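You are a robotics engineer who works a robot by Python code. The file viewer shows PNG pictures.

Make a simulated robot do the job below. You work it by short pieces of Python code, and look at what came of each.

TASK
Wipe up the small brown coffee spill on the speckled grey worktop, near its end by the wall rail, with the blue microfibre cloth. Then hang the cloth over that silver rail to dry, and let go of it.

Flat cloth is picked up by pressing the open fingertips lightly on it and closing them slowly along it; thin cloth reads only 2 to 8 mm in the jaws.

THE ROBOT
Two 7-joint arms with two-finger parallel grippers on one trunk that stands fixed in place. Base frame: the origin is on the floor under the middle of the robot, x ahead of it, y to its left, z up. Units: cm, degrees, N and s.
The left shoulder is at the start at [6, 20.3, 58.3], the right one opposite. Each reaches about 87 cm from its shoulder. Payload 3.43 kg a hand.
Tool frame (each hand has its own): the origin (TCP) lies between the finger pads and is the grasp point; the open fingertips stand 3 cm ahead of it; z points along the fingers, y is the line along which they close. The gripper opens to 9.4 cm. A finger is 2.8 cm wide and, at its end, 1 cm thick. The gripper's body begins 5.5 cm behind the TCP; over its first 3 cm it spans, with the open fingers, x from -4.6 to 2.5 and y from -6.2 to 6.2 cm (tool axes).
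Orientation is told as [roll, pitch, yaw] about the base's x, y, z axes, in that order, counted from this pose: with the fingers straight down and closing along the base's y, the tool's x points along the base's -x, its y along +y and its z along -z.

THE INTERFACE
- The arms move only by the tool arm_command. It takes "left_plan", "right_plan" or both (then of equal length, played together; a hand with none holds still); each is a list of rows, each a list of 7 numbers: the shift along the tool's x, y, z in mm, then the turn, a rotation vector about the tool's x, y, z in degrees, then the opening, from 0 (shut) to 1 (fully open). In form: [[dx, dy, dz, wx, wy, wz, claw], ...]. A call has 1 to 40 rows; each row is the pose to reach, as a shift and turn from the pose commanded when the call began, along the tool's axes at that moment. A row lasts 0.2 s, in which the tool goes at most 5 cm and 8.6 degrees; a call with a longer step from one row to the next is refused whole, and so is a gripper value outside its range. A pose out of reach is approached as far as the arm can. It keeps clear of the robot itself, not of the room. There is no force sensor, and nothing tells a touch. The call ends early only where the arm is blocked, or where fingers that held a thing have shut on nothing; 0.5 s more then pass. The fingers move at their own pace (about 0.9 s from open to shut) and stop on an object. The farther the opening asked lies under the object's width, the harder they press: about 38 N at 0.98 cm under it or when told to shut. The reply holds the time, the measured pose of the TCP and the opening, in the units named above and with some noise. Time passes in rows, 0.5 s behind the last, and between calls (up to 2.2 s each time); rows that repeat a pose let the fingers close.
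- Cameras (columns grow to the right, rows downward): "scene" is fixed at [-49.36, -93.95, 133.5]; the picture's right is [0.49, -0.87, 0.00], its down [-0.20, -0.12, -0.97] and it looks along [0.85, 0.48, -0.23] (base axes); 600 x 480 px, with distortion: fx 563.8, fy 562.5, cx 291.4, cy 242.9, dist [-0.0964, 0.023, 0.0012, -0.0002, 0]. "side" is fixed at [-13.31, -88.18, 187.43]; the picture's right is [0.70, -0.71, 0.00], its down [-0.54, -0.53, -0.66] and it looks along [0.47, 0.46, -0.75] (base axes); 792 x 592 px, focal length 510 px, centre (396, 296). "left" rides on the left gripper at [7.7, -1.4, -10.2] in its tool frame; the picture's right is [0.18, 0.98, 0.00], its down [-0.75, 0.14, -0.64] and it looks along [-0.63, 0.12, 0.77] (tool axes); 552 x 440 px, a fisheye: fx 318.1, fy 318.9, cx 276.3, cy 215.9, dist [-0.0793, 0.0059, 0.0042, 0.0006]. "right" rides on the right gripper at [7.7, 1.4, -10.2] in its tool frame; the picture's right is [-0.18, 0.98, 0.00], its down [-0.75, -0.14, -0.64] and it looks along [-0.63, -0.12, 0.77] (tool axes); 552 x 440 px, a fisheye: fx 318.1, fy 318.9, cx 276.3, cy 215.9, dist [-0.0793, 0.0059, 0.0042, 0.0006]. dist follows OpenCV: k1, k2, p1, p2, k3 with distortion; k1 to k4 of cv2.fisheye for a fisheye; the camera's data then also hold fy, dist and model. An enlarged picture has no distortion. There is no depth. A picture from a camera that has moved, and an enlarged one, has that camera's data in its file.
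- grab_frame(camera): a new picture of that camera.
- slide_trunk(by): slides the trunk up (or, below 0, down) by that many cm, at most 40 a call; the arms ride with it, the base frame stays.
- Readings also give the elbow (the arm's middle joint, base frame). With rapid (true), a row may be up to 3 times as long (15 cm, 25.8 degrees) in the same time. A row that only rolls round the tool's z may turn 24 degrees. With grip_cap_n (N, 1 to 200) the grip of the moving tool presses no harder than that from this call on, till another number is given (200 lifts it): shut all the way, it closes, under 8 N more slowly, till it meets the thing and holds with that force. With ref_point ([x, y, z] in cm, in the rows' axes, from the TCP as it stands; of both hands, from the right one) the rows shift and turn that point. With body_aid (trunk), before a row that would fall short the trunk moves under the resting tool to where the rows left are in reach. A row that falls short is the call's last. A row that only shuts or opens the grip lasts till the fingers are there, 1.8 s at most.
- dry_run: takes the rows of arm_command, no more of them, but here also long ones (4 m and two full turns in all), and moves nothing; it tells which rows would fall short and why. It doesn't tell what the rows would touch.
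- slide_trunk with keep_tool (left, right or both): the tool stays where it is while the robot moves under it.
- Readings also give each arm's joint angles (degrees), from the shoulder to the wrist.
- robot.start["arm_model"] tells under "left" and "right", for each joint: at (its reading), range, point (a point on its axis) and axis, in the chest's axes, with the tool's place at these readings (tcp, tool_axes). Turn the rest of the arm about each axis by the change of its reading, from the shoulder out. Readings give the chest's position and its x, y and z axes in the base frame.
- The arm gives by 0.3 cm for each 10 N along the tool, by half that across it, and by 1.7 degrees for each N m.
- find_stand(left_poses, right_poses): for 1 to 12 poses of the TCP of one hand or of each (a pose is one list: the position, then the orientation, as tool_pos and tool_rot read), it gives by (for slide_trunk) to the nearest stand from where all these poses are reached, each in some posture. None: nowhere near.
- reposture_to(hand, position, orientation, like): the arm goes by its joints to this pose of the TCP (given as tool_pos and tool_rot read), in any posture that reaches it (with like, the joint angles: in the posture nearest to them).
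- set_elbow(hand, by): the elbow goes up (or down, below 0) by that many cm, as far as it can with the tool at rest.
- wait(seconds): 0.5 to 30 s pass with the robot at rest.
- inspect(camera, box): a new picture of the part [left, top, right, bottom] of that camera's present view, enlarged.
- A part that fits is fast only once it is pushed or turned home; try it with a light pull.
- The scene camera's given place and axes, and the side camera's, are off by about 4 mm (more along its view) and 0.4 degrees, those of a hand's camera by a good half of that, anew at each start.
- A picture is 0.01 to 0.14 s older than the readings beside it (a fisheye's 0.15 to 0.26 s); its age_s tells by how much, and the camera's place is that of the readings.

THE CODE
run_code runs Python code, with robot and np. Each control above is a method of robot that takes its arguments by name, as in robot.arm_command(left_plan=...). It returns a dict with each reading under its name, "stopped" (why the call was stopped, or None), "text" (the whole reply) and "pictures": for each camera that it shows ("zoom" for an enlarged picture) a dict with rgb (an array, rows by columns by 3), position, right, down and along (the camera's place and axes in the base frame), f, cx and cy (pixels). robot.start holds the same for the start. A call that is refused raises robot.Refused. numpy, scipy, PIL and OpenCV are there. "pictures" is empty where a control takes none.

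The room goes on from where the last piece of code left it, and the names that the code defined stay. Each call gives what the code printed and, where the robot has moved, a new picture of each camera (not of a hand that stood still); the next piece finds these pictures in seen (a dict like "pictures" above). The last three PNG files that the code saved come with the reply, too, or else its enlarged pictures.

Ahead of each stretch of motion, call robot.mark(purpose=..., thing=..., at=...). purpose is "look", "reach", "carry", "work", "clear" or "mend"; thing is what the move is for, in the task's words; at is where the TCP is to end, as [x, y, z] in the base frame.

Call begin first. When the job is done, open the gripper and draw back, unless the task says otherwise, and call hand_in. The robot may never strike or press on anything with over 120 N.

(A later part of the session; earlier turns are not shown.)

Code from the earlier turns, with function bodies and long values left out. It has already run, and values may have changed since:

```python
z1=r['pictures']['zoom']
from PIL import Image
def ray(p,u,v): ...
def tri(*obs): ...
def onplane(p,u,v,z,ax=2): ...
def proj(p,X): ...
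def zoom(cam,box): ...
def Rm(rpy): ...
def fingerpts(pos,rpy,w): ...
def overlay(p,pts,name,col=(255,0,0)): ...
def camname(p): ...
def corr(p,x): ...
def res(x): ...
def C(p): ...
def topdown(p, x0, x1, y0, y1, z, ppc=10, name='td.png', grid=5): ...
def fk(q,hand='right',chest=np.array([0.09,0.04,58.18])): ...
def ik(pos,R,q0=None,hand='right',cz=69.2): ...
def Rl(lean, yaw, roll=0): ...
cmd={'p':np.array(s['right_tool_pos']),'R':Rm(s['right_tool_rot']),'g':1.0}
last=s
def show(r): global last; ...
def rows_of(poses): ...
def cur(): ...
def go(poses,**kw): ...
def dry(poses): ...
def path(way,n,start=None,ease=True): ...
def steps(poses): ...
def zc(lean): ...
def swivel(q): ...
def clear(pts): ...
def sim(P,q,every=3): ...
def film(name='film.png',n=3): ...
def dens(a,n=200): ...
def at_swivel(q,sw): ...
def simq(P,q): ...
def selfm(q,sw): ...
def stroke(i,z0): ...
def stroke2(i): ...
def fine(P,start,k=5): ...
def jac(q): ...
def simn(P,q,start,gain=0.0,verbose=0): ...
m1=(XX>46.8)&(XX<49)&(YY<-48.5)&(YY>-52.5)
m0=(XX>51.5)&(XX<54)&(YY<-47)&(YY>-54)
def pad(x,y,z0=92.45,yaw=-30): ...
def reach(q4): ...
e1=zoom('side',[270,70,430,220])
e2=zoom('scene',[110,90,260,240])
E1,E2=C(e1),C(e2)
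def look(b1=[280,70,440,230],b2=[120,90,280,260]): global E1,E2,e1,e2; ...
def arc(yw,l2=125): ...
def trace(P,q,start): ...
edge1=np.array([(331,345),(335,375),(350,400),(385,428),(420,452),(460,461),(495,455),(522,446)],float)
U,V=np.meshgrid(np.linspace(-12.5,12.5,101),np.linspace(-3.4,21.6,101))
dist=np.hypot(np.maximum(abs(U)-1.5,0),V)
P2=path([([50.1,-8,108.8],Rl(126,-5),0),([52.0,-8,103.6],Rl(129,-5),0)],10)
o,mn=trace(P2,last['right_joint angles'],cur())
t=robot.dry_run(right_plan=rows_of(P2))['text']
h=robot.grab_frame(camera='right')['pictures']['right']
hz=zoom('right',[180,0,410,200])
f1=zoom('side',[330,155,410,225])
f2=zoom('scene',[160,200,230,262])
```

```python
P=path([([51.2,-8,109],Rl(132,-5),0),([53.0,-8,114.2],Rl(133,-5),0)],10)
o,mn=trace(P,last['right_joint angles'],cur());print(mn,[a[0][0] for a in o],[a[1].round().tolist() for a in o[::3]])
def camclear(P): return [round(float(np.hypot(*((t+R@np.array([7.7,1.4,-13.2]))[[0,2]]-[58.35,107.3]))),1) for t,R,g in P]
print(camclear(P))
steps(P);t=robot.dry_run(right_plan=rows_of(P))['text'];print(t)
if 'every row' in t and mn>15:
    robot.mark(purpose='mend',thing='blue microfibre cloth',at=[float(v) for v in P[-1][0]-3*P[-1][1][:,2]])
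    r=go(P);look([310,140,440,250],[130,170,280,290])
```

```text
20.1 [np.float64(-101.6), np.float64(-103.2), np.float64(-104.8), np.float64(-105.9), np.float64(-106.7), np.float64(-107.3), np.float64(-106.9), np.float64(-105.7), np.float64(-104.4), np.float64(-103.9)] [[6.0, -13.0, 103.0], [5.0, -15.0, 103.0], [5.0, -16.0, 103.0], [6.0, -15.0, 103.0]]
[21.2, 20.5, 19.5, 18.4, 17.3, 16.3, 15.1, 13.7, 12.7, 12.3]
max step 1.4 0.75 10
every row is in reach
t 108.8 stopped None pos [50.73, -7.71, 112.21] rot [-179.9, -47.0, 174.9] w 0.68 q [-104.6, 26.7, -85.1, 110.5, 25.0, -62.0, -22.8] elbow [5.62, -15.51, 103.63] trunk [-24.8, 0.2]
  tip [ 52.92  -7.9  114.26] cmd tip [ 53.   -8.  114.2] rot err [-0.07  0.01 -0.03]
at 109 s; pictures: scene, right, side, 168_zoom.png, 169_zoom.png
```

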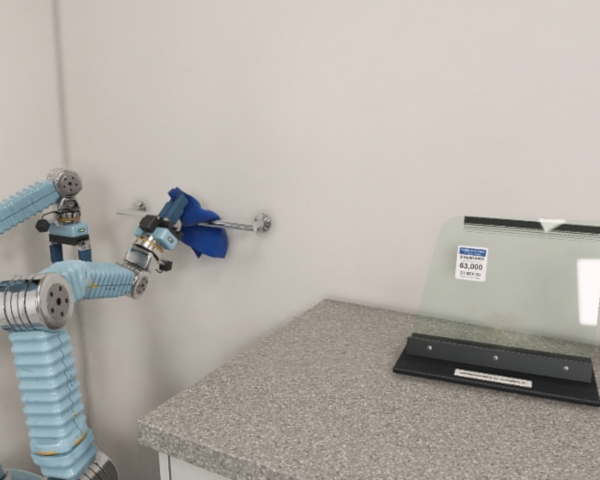

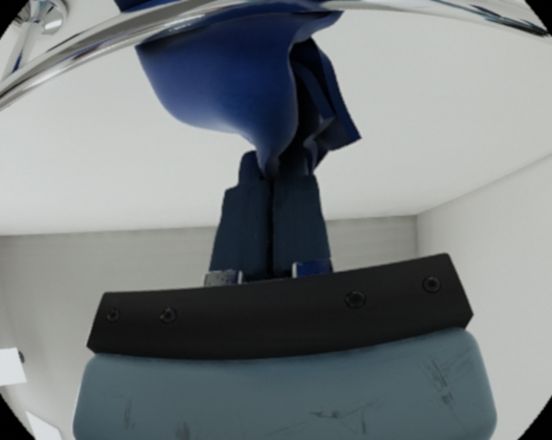

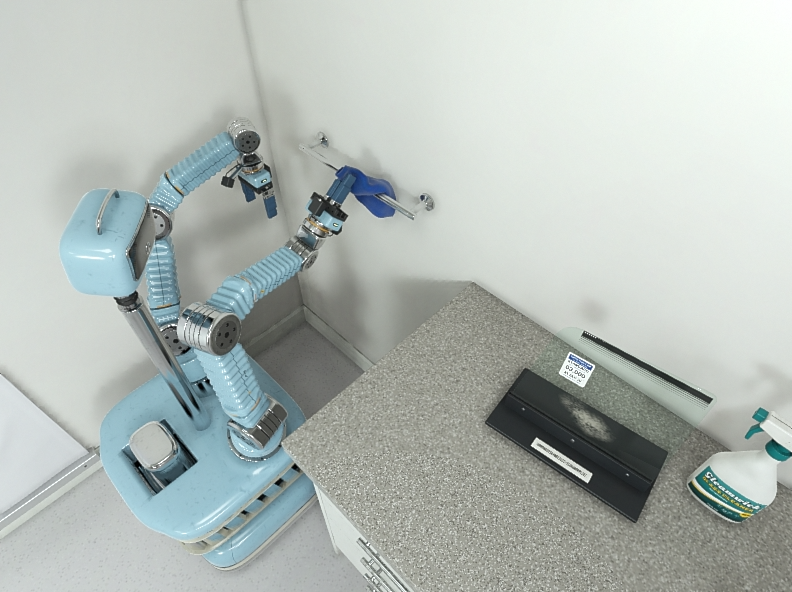

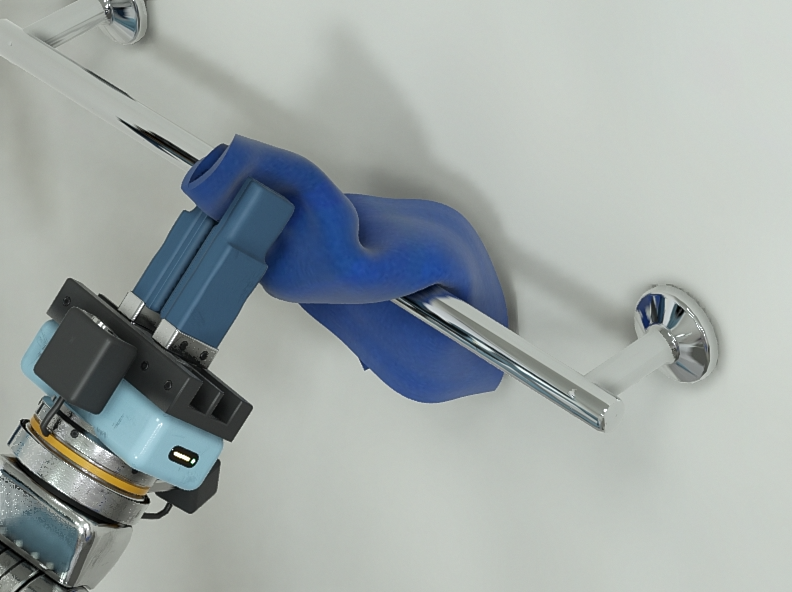

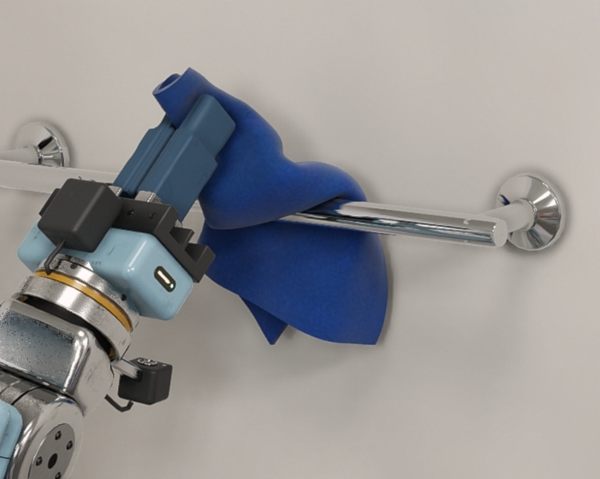

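```python
edge1=np.array([(298,304),(325,330),(355,356),(375,376),(400,394),(430,403),(465,398),(493,391)],float)
for p2 in[(210,279),(240,296),(265,311),(290,325),(320,338),(350,344),(376,345)]:
    best=min((tri((E1,*p1),(E2,*p2))+(p1.round(),) for p1 in dens(edge1)),key=lambda t:t[1][0]);print(p2,best)
print(tri((E1,364,371),(E2,272,346)))
hz=zoom('right',[110,0,390,220]);Image.fromarray(np.clip((hz['rgb']/255.)**0.5*255,0,255).astype(np.uint8)).save('a3.png')
f1=zoom('side',[325,155,410,225]);f2=zoom('scene',[155,180,240,268])
Image.fromarray(np.clip((f1['rgb']/255.)**0.8*255,0,255).astype(np.uint8)).save('a1.png');Image.fromarray(np.clip((f2['rgb']/255.)**0.7*255,0,255).astype(np.uint8)).save('a2.png')
h=seen['right'];print(onplane(h,136,46,58.3,0),onplane(h,340,12,58.3,0),onplane(h,361,138,56,0))
```

```text
(210, 279) (array([ 58.1 ,  -3.48, 102.15]), [0.28, 0.28], array([298., 304.]))
(240, 296) (array([ 58.55,  -5.14, 101.21]), [0.0, 0.0], array([323., 328.]))
(265, 311) (array([ 58.91,  -6.78, 100.36]), [0.02, 0.02], array([351., 352.]))
(290, 325) (array([59.05, -8.63, 99.64]), [0.01, 0.01], array([379., 379.]))
(320, 338) (array([ 59.94, -10.26,  98.8 ]), [0.01, 0.01], array([415., 399.]))
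(350, 344) (array([ 61.94, -11.11,  98.07]), [0.0, 0.0], array([456., 399.]))
(376, 345) (array([ 64.1 , -11.55,  97.57]), [0.0, 0.0], array([492., 391.]))
(array([60.68, -5.76, 97.55]), [0.05, 0.05])
[ 58.3  -13.78 109.31] [ 58.3   -4.39 109.32] [ 56.    -2.79 119.29]
at 111 s; pictures: a3.png, a1.png, a2.png
```

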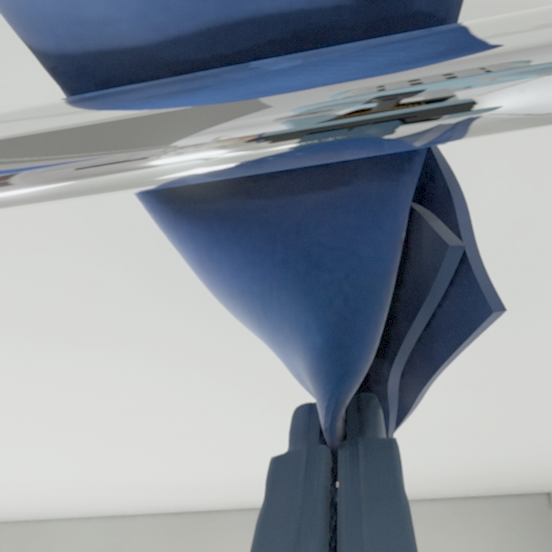

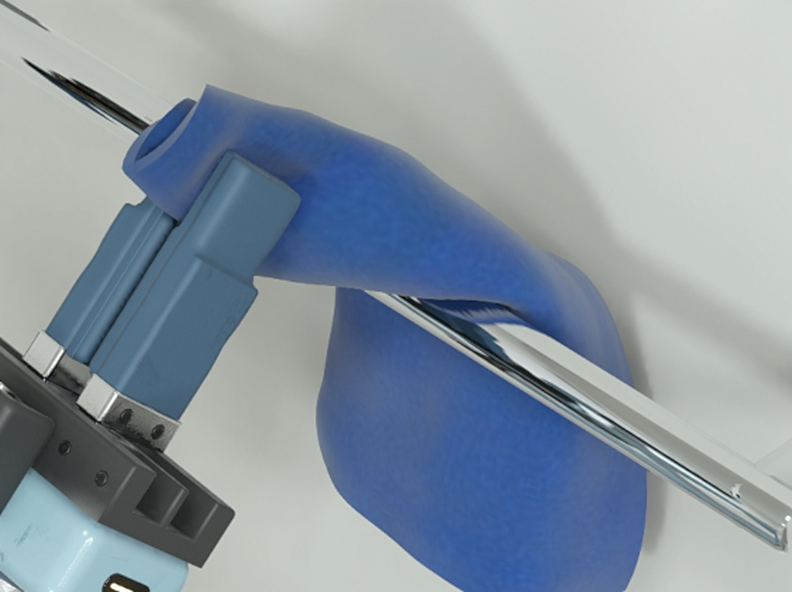

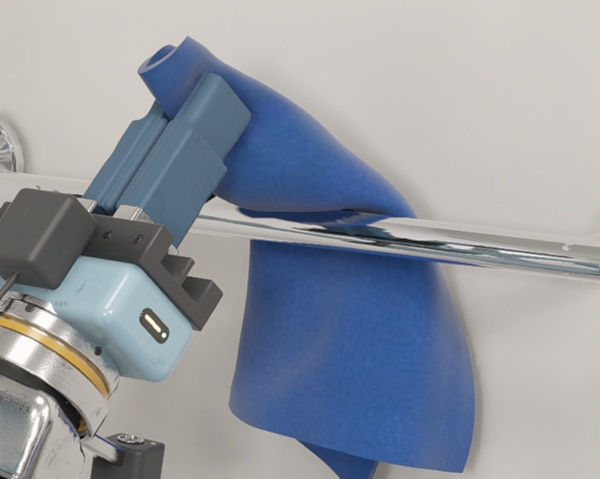

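```python
def arcpose(ang,L,lean,yaw=-5,y=-8):
    # ang: elevation of the pinch seen from the rail's top; L: its distance
    R=Rl(lean,yaw);pin=np.array([58.35-L*np.cos(np.radians(ang)),y,108.6+L*np.sin(np.radians(ang))])
    return (pin+1.4*R[:,2],R,0)
for yw in(-5,0,5):
    way=[arcpose(18,8.9,147,(yw-5)/2),arcpose(0,9.5,159,yw),arcpose(-14,9.6,168,yw)]
    P=path(way,14);print([w[0].round(1) for w in way])
    P3=path([([44,-8,101],Rl(155,yw),1),([38,-8,98],Rl(130,yw),1)],10,start=P[-1])
    o,mn=trace(P+P3,last['right_joint angles'],cur());print(mn)
    for a in o[1::3]: print('  ',a[0].round(),a[1].round(1))
    print(camclear(P+P3));steps(P);dry(P+P3)
```

```text
[array([ 50.6,  -8.1, 112.5]), array([ 49.3,  -8. , 109.9]), array([ 49.3,  -8. , 107.6])]
18.8
   [-102.   28.  -84.  112.   24.  -66.  -20.] [  6.  -14.9 103.4]
   [-96.  31. -81. 114.  21. -79. -14.] [  7.5 -12.8 103. ]
   [-89.  36. -78. 116.  21. -92.  -8.] [  9.8 -10.2 102.1]
   [ -80.   42.  -73.  114.   24. -104.   -2.] [ 13.4  -7.6 100.5]
   [ -74.   45.  -70.  111.   27. -111.    1.] [16.1 -6.2 99.2]
   [ -83.   42.  -70.  127.   28. -114.    0.] [ 12.5  -6.7 100.4]
   [-100.   33.  -74.  143.   30. -107.   -8.] [  6.  -11.3 102.6]
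   [-130.   19.  -86.  150.   36.  -96.  -27.] [  1.7 -21.1 103.5]
[12.4, 12.5, 12.6, 12.8, 12.9, 13.1, 13.3, 13.6, 13.8, 14.0, 14.2, 14.5, 14.7, 14.8, 15.7, 18.6, 22.1, 24.9, 27.3, 29.5, 31.5, 33.3, 34.4, 34.7]
max step 0.79 2.92 14
right hand would fall short: row 22, 23, 24 (row 22: joint 4 at its end (1 is at the shoulder); short by 1.4 cm and 5.0 degrees; the last pose is in reach with the trunk moved by -5.0 cm; with body_aid the robot looks for a place from which the rows are in reach)
[array([ 50.6,  -8. , 112.5]), array([ 49.4,  -8. , 109.9]), array([ 49.3,  -8. , 107.6])]
18.4
   [-102.   27.  -84.  112.   23.  -66.  -20.] [  6.  -15.2 103.4]
   [-96.  30. -81. 115.  19. -79. -12.] [  7.6 -13.5 103.1]
   [-89.  34. -77. 116.  18. -92.  -5.] [  9.9 -11.2 102.4]
   [ -80.   40.  -72.  114.   21. -104.    1.] [ 13.5  -8.6 100.9]
   [ -74.   44.  -69.  112.   24. -112.    4.] [16.2 -7.1 99.5]
   [ -82.   40.  -69.  128.   24. -115.    3.] [ 12.8  -7.8 100.8]
   [-100.   31.  -75.  144.   24. -108.   -6.] [  6.2 -12.5 102.9]
   [-136.   18.  -95.  152.   30.  -94.  -24.] [  1.3 -22.4 103.4]
[12.4, 12.5, 12.7, 12.8, 13.0, 13.1, 13.3, 13.6, 13.9, 14.1, 14.3, 14.5, 14.7, 14.8, 15.8, 18.6, 22.2, 25.0, 27.3, 29.6, 31.6, 33.4, 34.5, 34.8]
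max step 0.8 2.96 14
right hand would fall short: row 21, 22, 23, 24 (row 21: joint 4 at its end (1 is at the shoulder); short by 0.6 cm and 2.0 degrees; the last pose is in reach with the trunk moved by -5.0 cm; with body_aid the robot looks for a place from which the rows are in reach)
[array([ 50.6,  -8. , 112.5]), array([ 49.3,  -8. , 109.9]), array([ 49.3,  -8. , 107.6])]
18.8
   [-103.   27.  -84.  112.   22.  -66.  -20.] [  6.1 -15.3 103.5]
   [-97.  29. -81. 115.  17. -79. -11.] [  7.6 -14.2 103.2]
   [-89.  32. -77. 116.  15. -92.  -3.] [ 10.  -12.2 102.6]
   [ -79.   38.  -71.  115.   17. -105.    4.] [ 13.6  -9.7 101.3]
   [ -72.   42.  -67.  112.   21. -113.    8.] [16.4 -8.1 99.9]
   [ -80.   39.  -68.  128.   21. -116.    6.] [ 13.   -8.9 101.1]
   [-100.   29.  -76.  145.   19. -108.   -3.] [  6.6 -13.8 103.2]
   [-140.   20. -102.  153.   24.  -91.  -17.] [-1.000e-01 -2.210e+01  1.032e+02]
[12.4, 12.5, 12.7, 12.8, 13.0, 13.1, 13.4, 13.6, 13.9, 14.1, 14.3, 14.5, 14.7, 14.8, 15.8, 18.7, 22.2, 25.0, 27.4, 29.6, 31.7, 33.4, 34.6, 34.9]
max step 0.83 3.07 14
right hand would fall short: row 21, 22, 23, 24 (row 21: joint 4 at its end (1 is at the shoulder); short by 1.0 cm and 3.0 degrees; the last pose is in reach with the trunk moved by -10.0 cm; with body_aid the robot looks for a place from which the rows are in reach)
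at 111 s; pictures: scene, side
```

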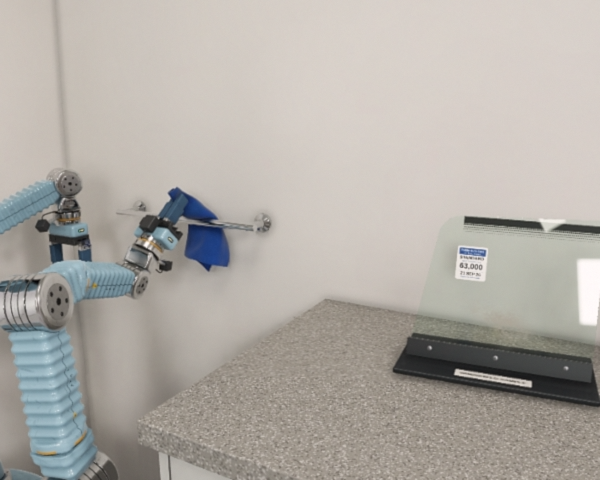

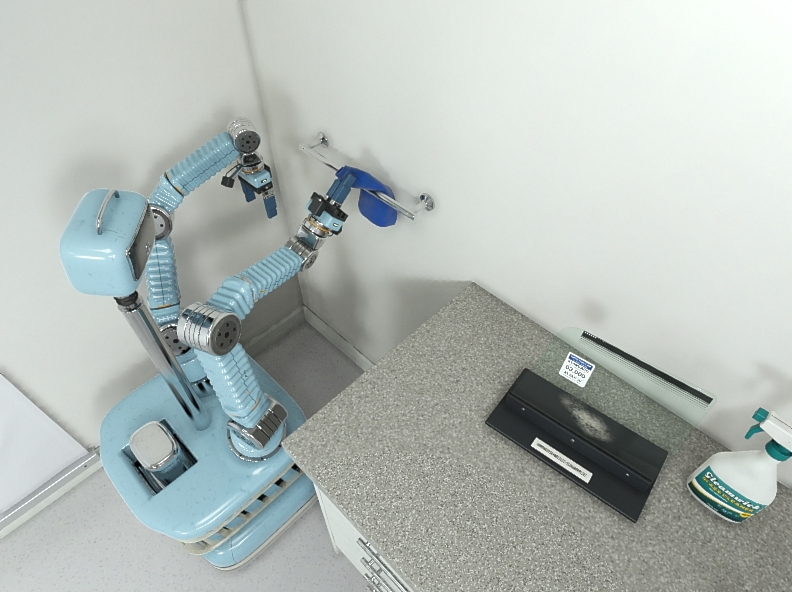

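```python
way=[arcpose(19,8.7,147),arcpose(2,9.2,159),arcpose(-11,9.3,167)]
P=path(way,14)
steps(P);t=robot.dry_run(right_plan=rows_of(P))['text'];print(t)
if 'every row' in t:
    robot.mark(purpose='carry',thing='blue microfibre cloth',at=[float(v) for v in P[-1][0]-3*P[-1][1][:,2]])
    r=go(P);look([310,145,440,255],[130,180,280,300])
```

```text
max step 0.77 2.83 14
every row is in reach
t 114.2 stopped None pos [48.79, -7.74, 105.19] rot [-179.9, -13.4, 175.2] w 0.67 q [-75.7, 44.0, -70.4, 111.8, 25.4, -109.3, -0.2] elbow [15.42, -6.98, 99.59] trunk [-24.8, 0.2]
  tip [ 49.48  -7.79 108.11] cmd tip [ 49.53  -8.03 108.19] rot err [-0.06  0.41  0.22]
at 114 s; pictures: scene, right, side, 180_zoom.png, 181_zoom.png
```

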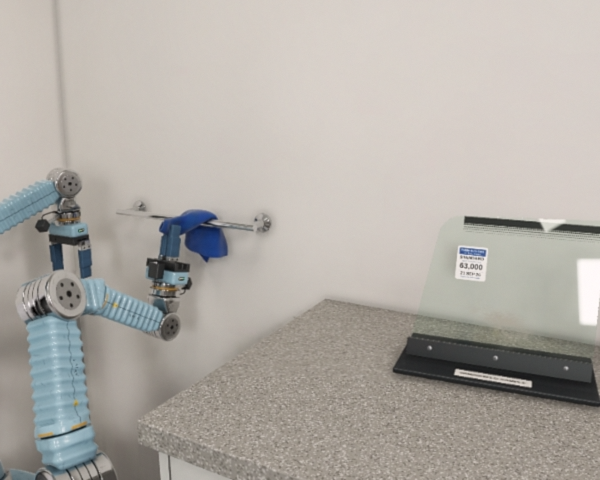

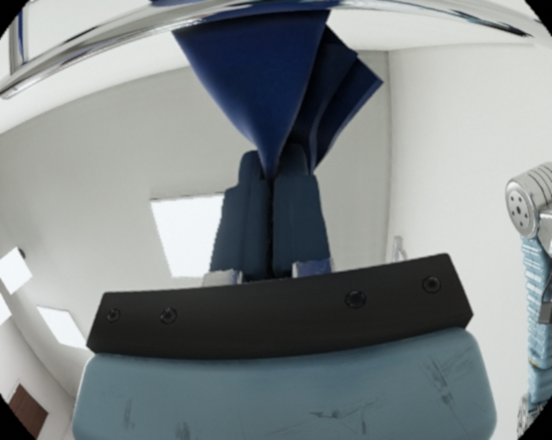

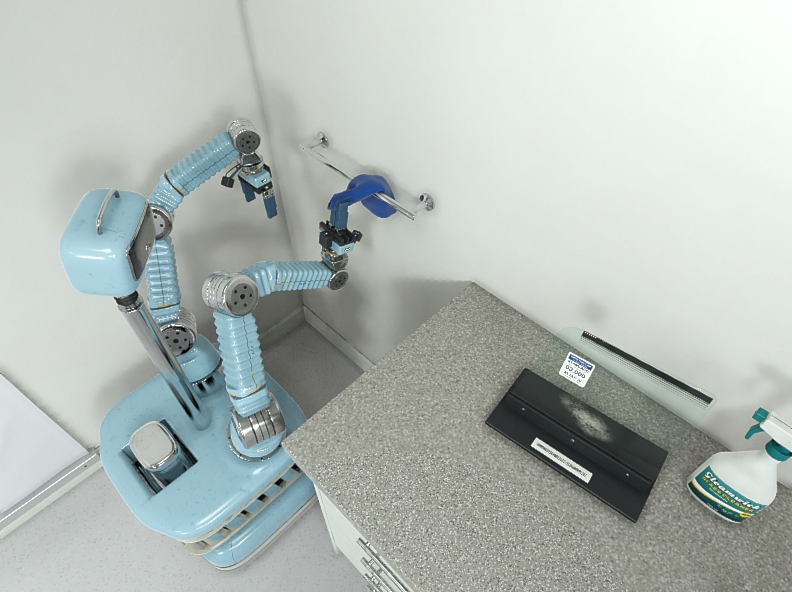

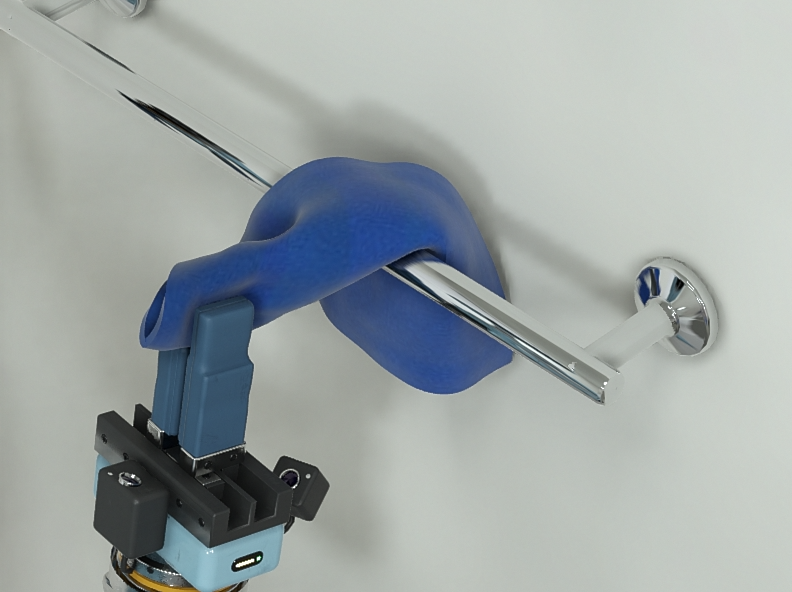

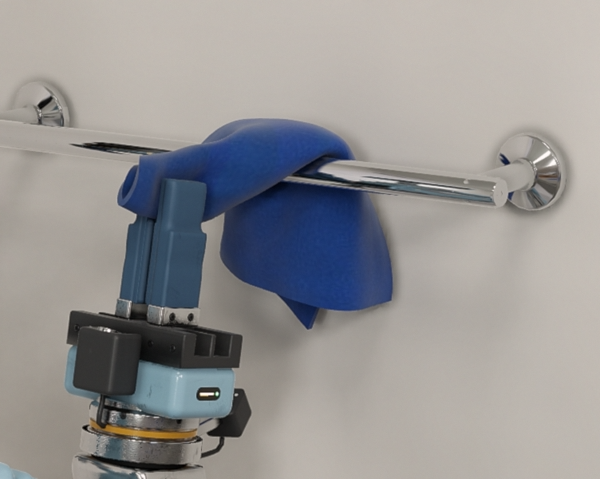

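```python
h=robot.grab_frame(camera='right')['pictures']['right']
look([320,155,420,240],[145,190,255,280])
Image.fromarray(e1['rgb']).save('a1.png');Image.fromarray(e2['rgb']).save('a2.png');Image.fromarray(np.clip((h['rgb']/255.)**0.6*255,0,255).astype(np.uint8)).save('a3.png')
```

```text
at 114 s; pictures: a1.png, a2.png, a3.png
```

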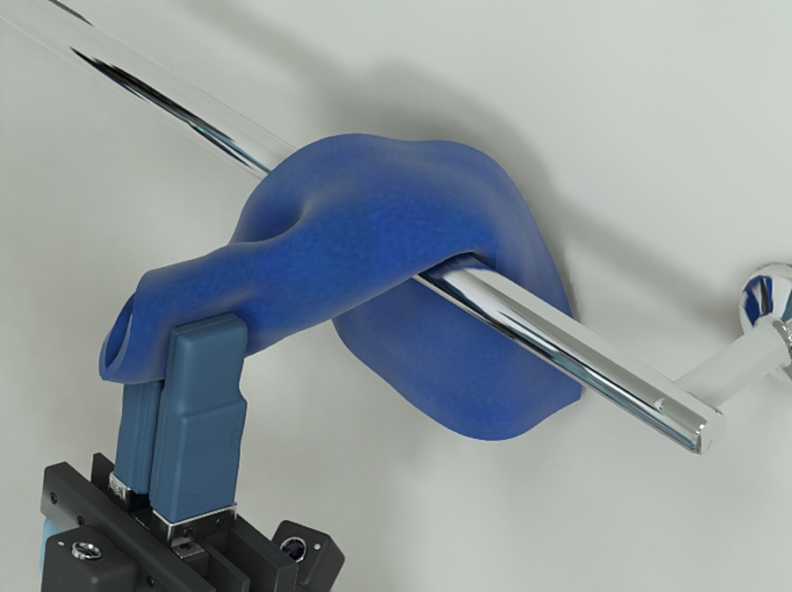

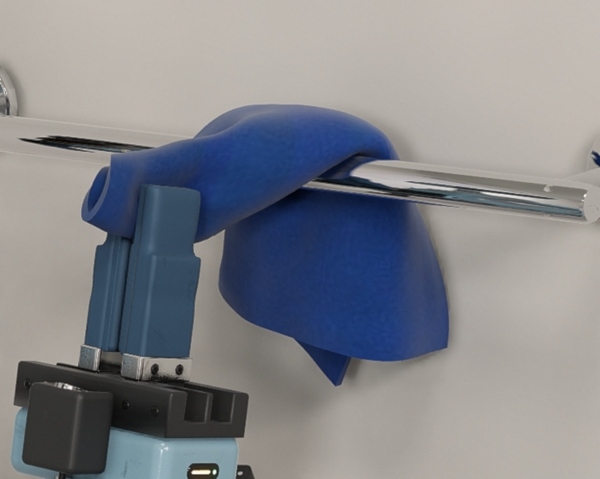

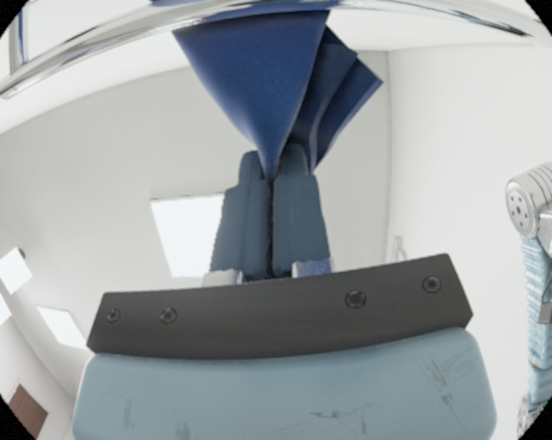

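```python
edge1=np.array([(333,322),(340,342),(358,360),(390,381),(420,408),(455,433),(490,441),(520,433),(550,414),(580,398)],float)
for p2 in[(220,285),(228,305),(255,324),(295,339),(335,353),(380,361),(415,358),(447,348)]:
    best=min((tri((E1,*p1),(E2,*p2))+(p1.round(),) for p1 in dens(edge1)),key=lambda t:t[1][0]);print(p2,best)
print('inner corner',onplane(E2,337,387,62,0))
print('top end',tri((E1,146,272),(E2,112,155)),tri((E1,102,378),(E2,84,220)))
print('on rail',onplane(h,172,31,108.2),onplane(h,329,10,108.2))
print('flap corners',[onplane(h,384,83,z).tolist() for z in(106,107,108)],[onplane(h,358,54,z).tolist() for z in(107,108)])
```

```text
(220, 285) (array([ 58.15,  -4.63, 101.24]), [0.54, 0.54], array([333., 322.]))
(228, 305) (array([59.3 , -3.73, 99.99]), [0.25, 0.25], array([333., 322.]))
(255, 324) (array([59.13, -5.16, 99.33]), [0.0, 0.0], array([350., 352.]))
(295, 339) (array([59.38, -7.35, 98.8 ]), [0.01, 0.01], array([394., 384.]))
(335, 353) (array([59.39, -9.67, 98.42]), [0.01, 0.01], array([435., 419.]))
(380, 361) (array([ 60.11, -11.74,  98.13]), [0.01, 0.01], array([486., 440.]))
(415, 358) (array([ 62.35, -12.13,  97.81]), [0.01, 0.01], array([534., 424.]))
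(447, 348) (array([ 64.78, -12.27,  97.78]), [0.0, 0.0], array([580., 398.]))
inner corner [62.   -7.7  95.87]
top end (array([ 48.93,  -6.03, 109.27]), [0.06, 0.06]) (array([ 45.57,  -7.26, 107.11]), [0.03, 0.03])
on rail [ 56.98 -12.26 108.2 ] [ 57.    -4.76 108.2 ]
flap corners [[53.41, -3.07, 106.0], [53.35, -2.78, 107.0], [53.3, -2.48, 108.0]] [[54.67, -3.87, 107.0], [54.71, -3.65, 108.0]]
at 114 s; pictures: none, as the robot has not moved
```

```python
P=path([arcpose(-14,8.5,168)],4)
P.append((P[-1][0],P[-1][1],0.65))
steps(P);t=robot.dry_run(right_plan=rows_of(P))['text'];print(t)
if 'every row' in t:
    robot.mark(purpose='clear',thing='blue microfibre cloth',at=[float(v) for v in P[-1][0]-3*P[-1][1][:,2]])
    r=go(P);look([310,145,440,255],[130,180,280,300])
```

```text
max step 0.36 0.38 5
every row is in reach
t 115.7 stopped None pos [49.92, -7.8, 104.79] rot [-180.0, -12.3, 174.7] w 6.13 q [-73.1, 45.4, -69.2, 109.4, 26.2, -109.8, 0.2] elbow [16.96, -6.43, 99.11] trunk [-24.8, 0.2]
  tip [ 50.56  -7.86 107.72] cmd tip [ 50.39  -8.03 107.91] rot err [ 0.03  0.3  -0.3 ]
at 116 s; pictures: scene, right, side, 188_zoom.png, 189_zoom.png
```

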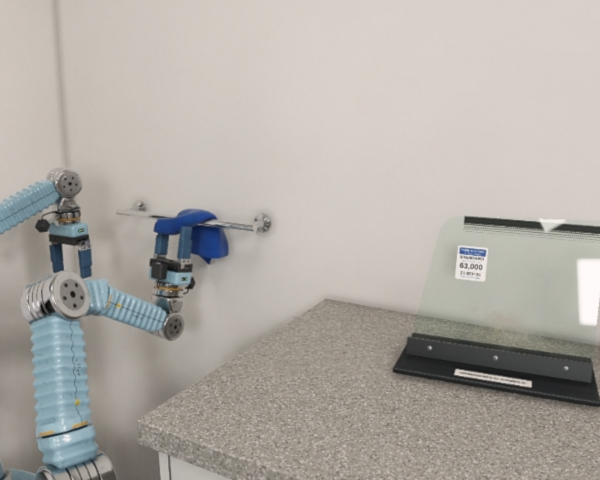

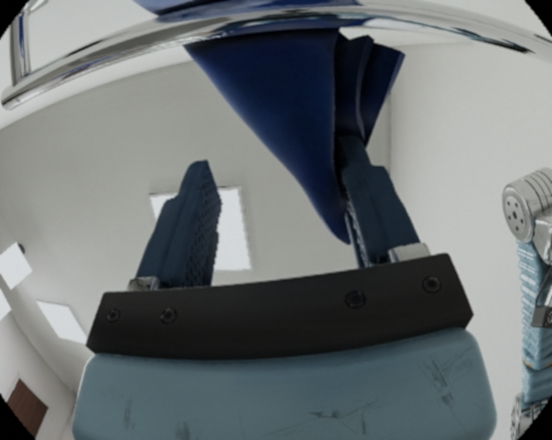

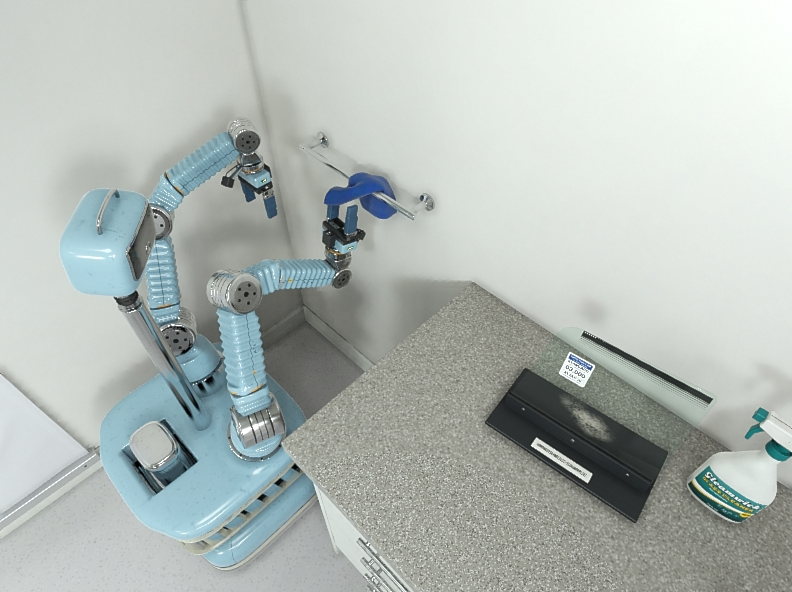

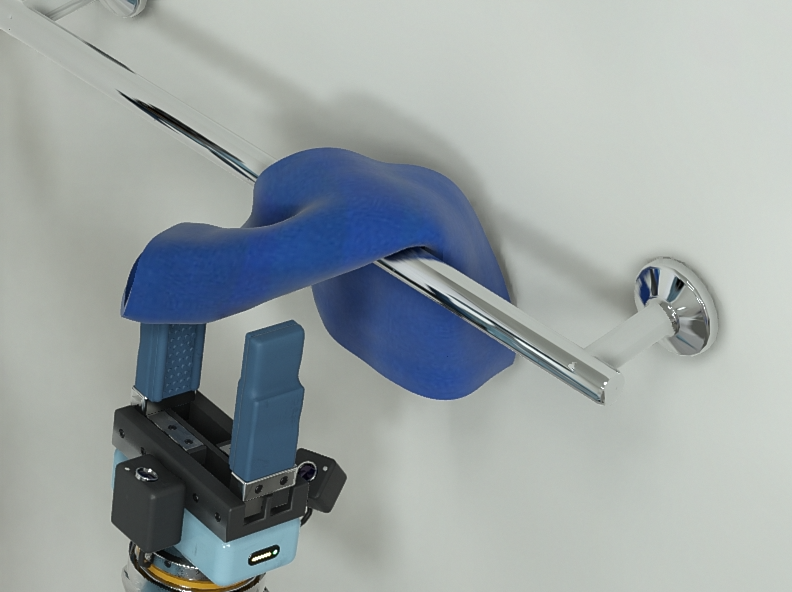

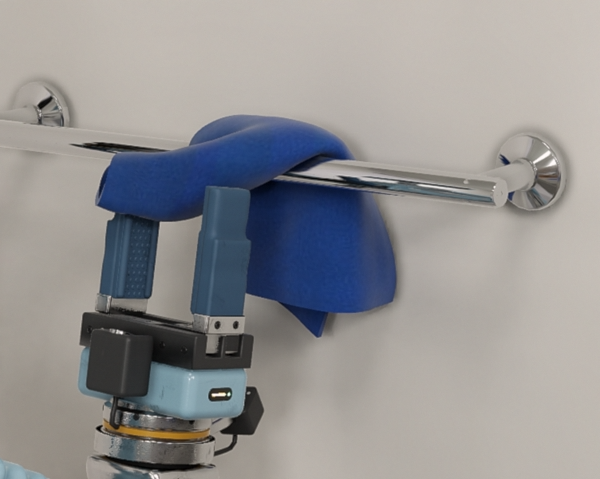

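```python
robot.mark(purpose='clear',thing='blue microfibre cloth',at=[49.9,-7.8,98.8])
r=robot.slide_trunk(by=-6.0);cmd['p']=cmd['p']+[0,0,-6];show(r)
look([310,155,440,265],[130,190,280,310])
```

```text
t 117.4 stopped None pos [49.76, -7.92, 98.93] rot [-180.0, -12.3, 174.7] w 6.15 q [-73.3, 45.6, -69.7, 109.5, 26.5, -109.6, 0.6] elbow [16.66, -6.3, 92.82] trunk [-18.8, 6.2]
  tip [ 50.4   -7.98 101.86] cmd tip [ 50.39  -8.03 101.91] rot err [ 0.03  0.3  -0.3 ]
at 118 s; pictures: scene, right, left, side, 192_zoom.png, 193_zoom.png
```

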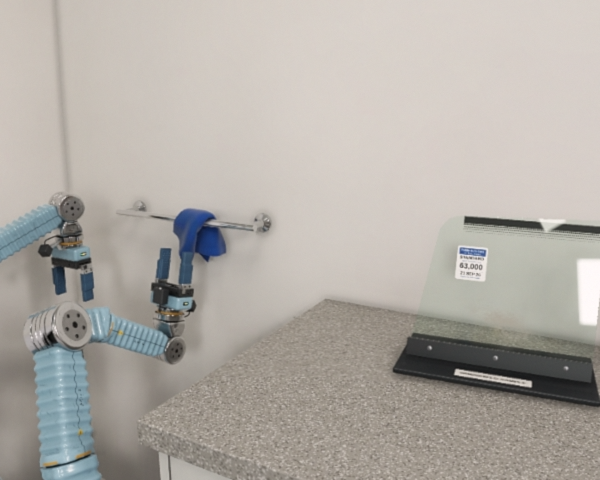

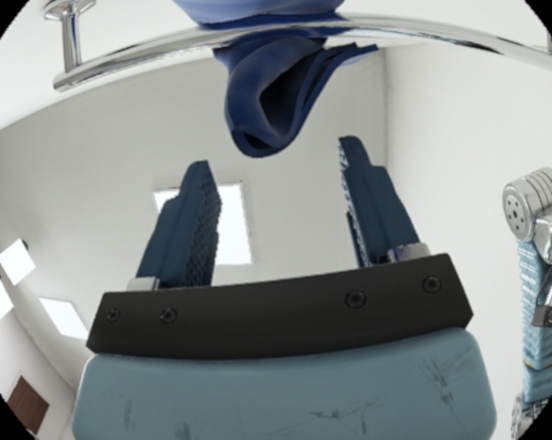

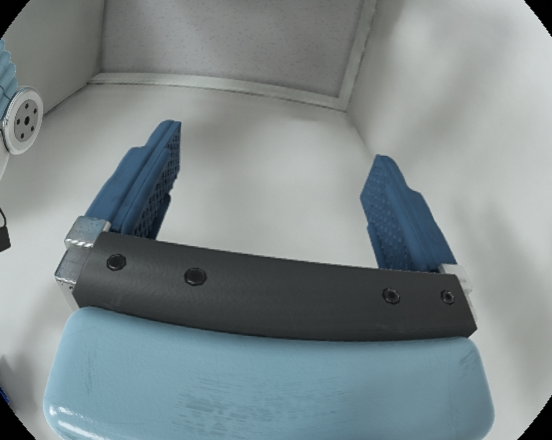

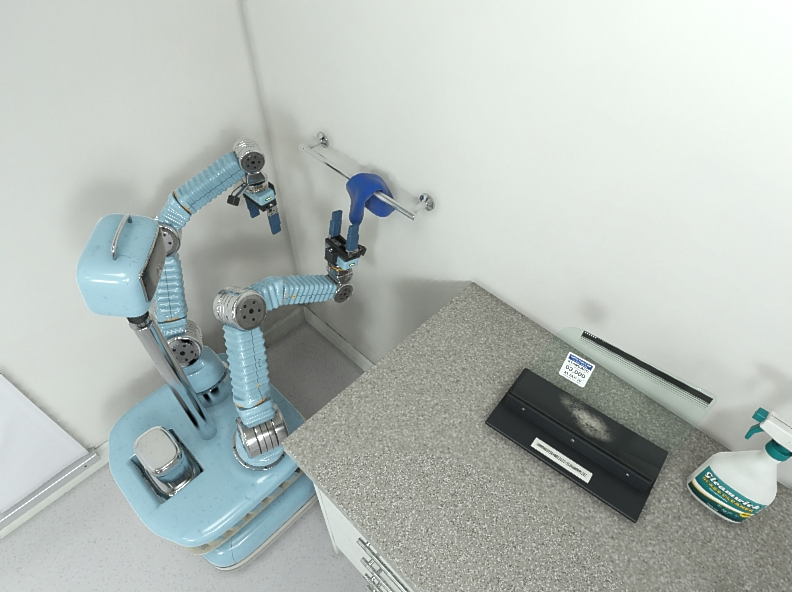

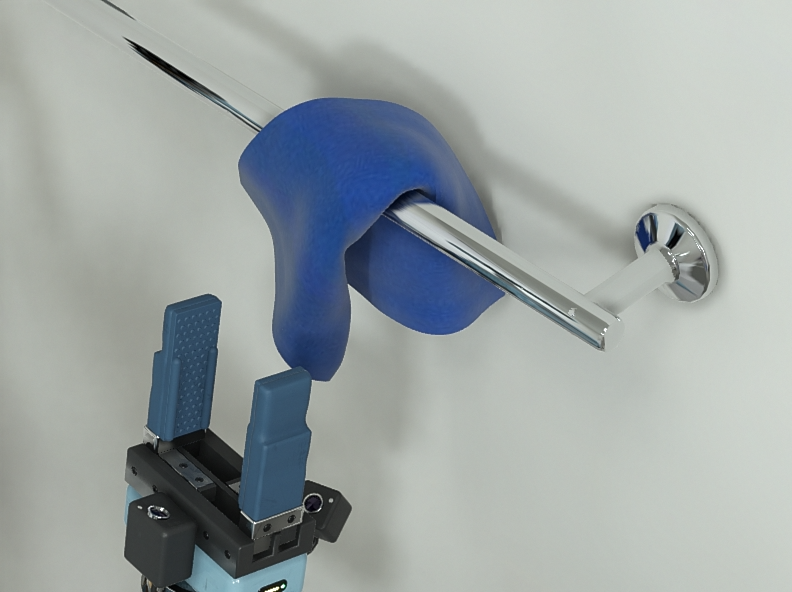

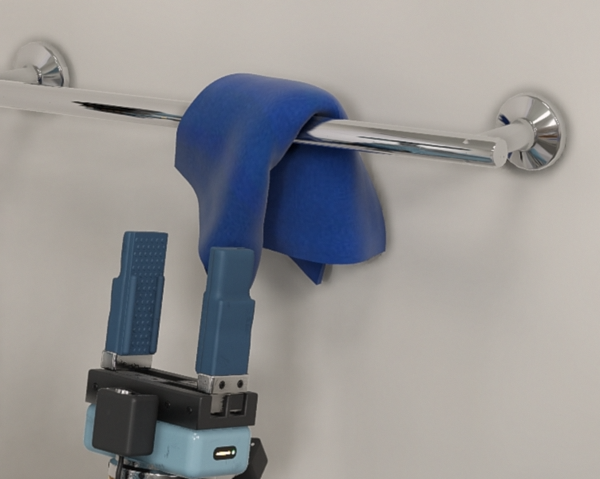

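```python
g0=zoom('scene',[160,200,240,275]);r=robot.wait(seconds=3);g1=zoom('scene',[160,200,240,275])
Image.fromarray(np.hstack([g0['rgb'],g1['rgb']])).save('a1.png')
P=path([([45,-8,100],Rl(153,-5),0.8),([39,-9,100],Rl(120,-5),1)],12)
o,mn=(lambda:None),None
CH=np.array([0.09,0.04,63.2])
o,mn=trace(P,last['right_joint angles'],cur());print(mn)
for a in o[1::2]: print('  ',a[0].round(),a[1].round(1))
steps(P);dry(P)
```

```text
20.0
   [ -79.   43.  -71.  117.   26. -108.   -1.] [13.9 -7.  94.2]
   [ -94.   35.  -77.  129.   24. -103.   -7.] [  8.1 -10.2  96.2]
   [-113.   28.  -87.  135.   24.  -93.  -17.] [  3.1 -15.4  97.3]
   [-137.   26. -103.  139.   30.  -80.  -26.] [ -1.9 -19.6  96.9]
   [-153.   32. -116.  139.   39.  -63.  -31.] [ -7.5 -20.5  95.1]
   [-157.   35. -120.  137.   44.  -55.  -34.] [ -9.6 -20.7  94.1]
max step 2.13 4.8 12
right hand would fall short: row 9, 10, 11, 12 (row 9: the arm would meet the robot's body; short by 0.9 cm and 4.0 degrees; another posture of the arm reaches the last pose; with body_aid the robot looks for a place from which the rows are in reach)
at 122 s; pictures: scene, side, a1.png
```

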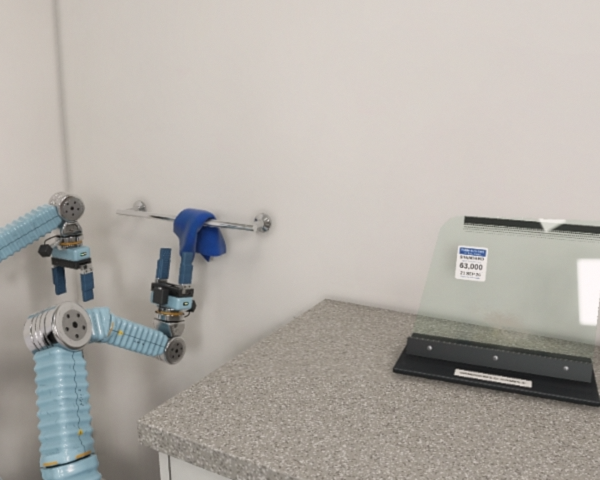

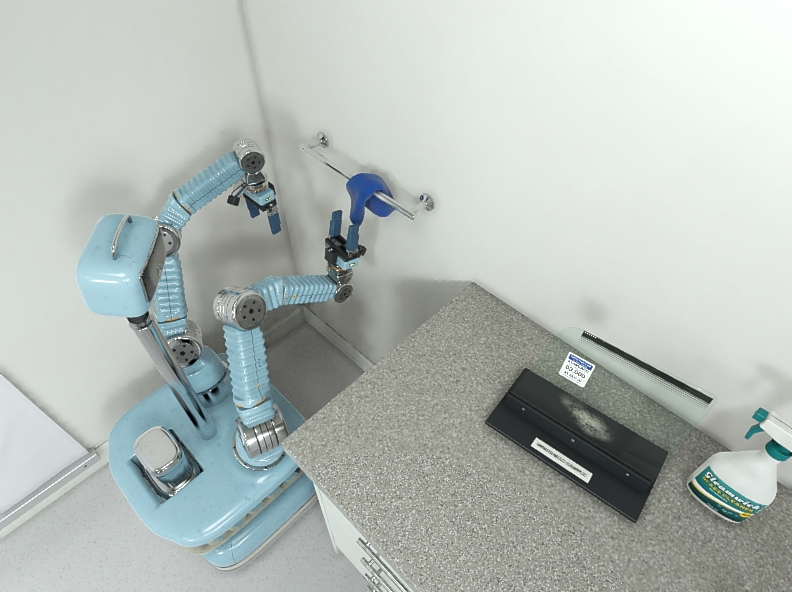

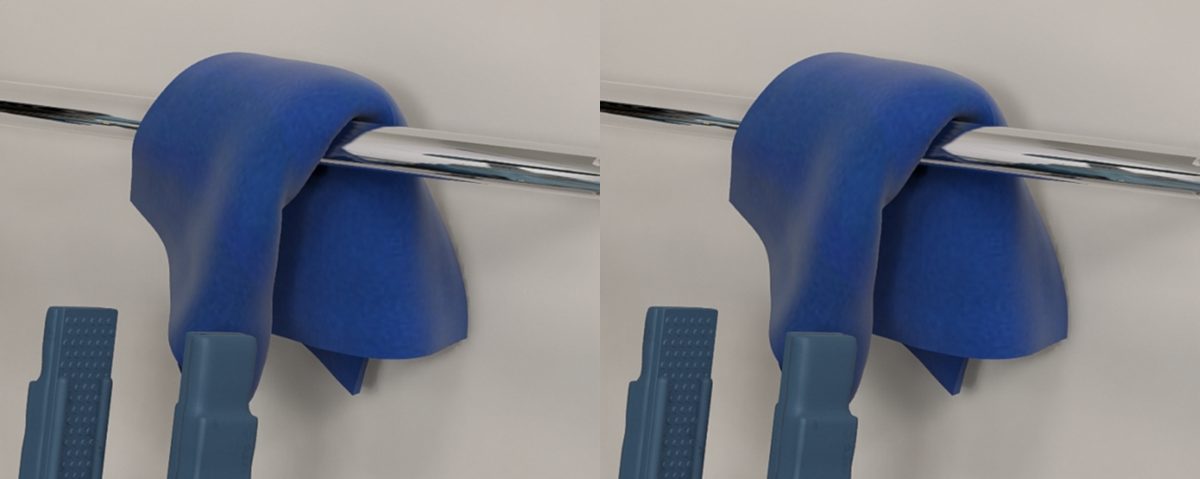

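```python
for tipE,l in[([37.5,-10,105],160),([38,-10,107],155),([39,-9,106],150)]:
    P=path([([46,-8.2,102.2],Rl(165,-5),0.75),(tipE,Rl(l,-5),1)],9)
    o,mn=trace(P,last['right_joint angles'],cur());t=robot.dry_run(right_plan=rows_of(P))['text']
    print(mn,t,o[-1][0].round(),o[-1][1].round(1),min(a[0][5] for a in o))
    if 'every row' in t and mn>15 and min(a[0][5] for a in o)>-114 and min(a[0][0] for a in o)>-126:
        robot.mark(purpose='clear',thing='blue microfibre cloth',at=[float(v) for v in P[-1][0]-3*P[-1][1][:,2]])
        r=go(P);look([320,155,440,255],[140,190,280,300]);break
```

```text
20.1 every row is in reach [-117.   31.  -98.  134.   19. -103.  -11.] [  1.3 -14.3  97. ] -110.1
t 124.5 stopped None pos [36.62, -9.76, 102.08] rot [-179.7, -19.9, 174.9] w 9.24 q [-116.7, 31.2, -97.1, 134.1, 18.4, -103.3, -11.8] elbow [1.54, -14.21, 97.12] trunk [-18.8, 6.2]
  tip [ 37.64  -9.84 104.9 ] cmd tip [ 37.5 -10.  105. ] rot err [-0.29 -0.07  0.  ]
at 124 s; pictures: scene, right, side, 202_zoom.png, 203_zoom.png
```

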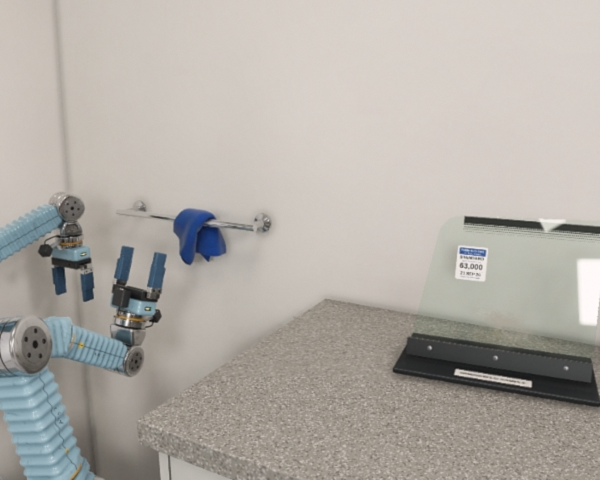

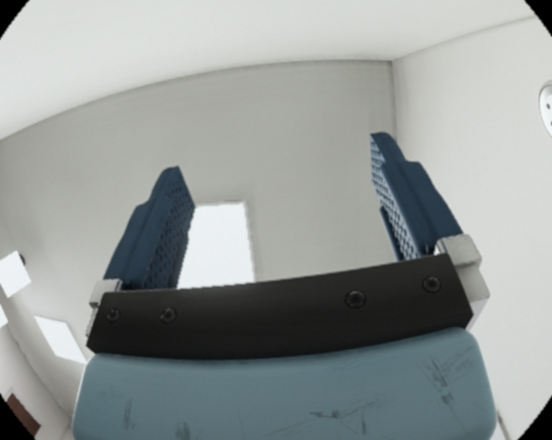

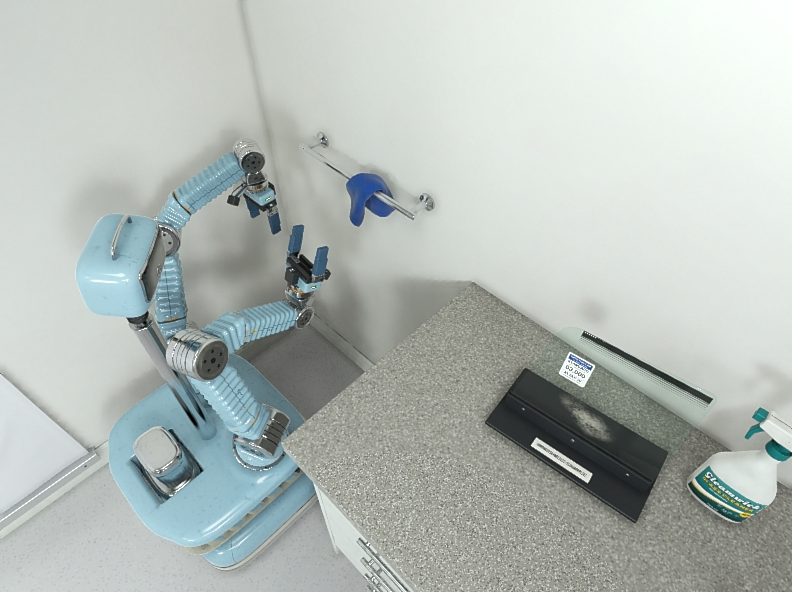

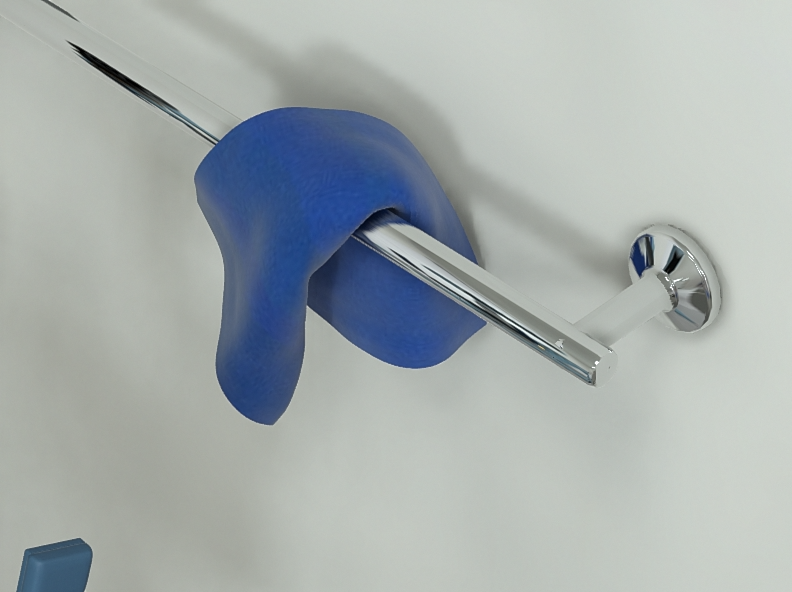

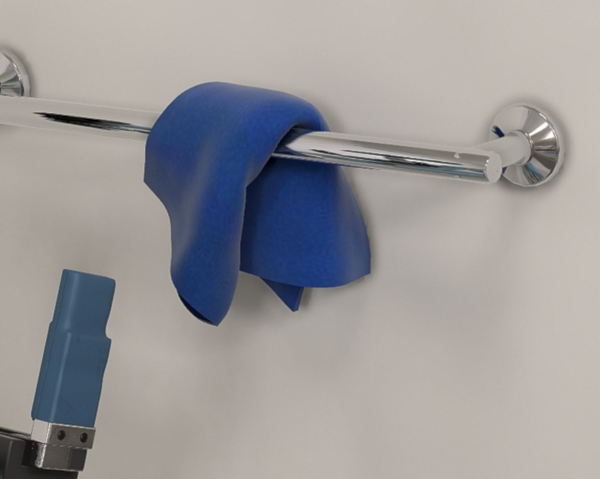

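```python
r=robot.wait(seconds=4);g2=zoom('scene',[160,200,240,275])
b,XX,YY=film();print('mark',b[m1].mean()-b[m0].mean(),'max',b[(YY<-41)&(YY>-64)&(XX>36)&(XX<63)].max(),r['right_gripper_width'])
Image.fromarray(np.hstack([g1['rgb'],g2['rgb']])).save('a1.png')
zz=zoom('side',[260,260,560,560]);Image.fromarray(np.hstack([z1['rgb'],zz['rgb']])).save('a2.png')
```

```text
mark -0.004090803314828681 max 0.07369348102726365 9.24
at 128 s; pictures: scene, side, film.png, a1.png, a2.png
```

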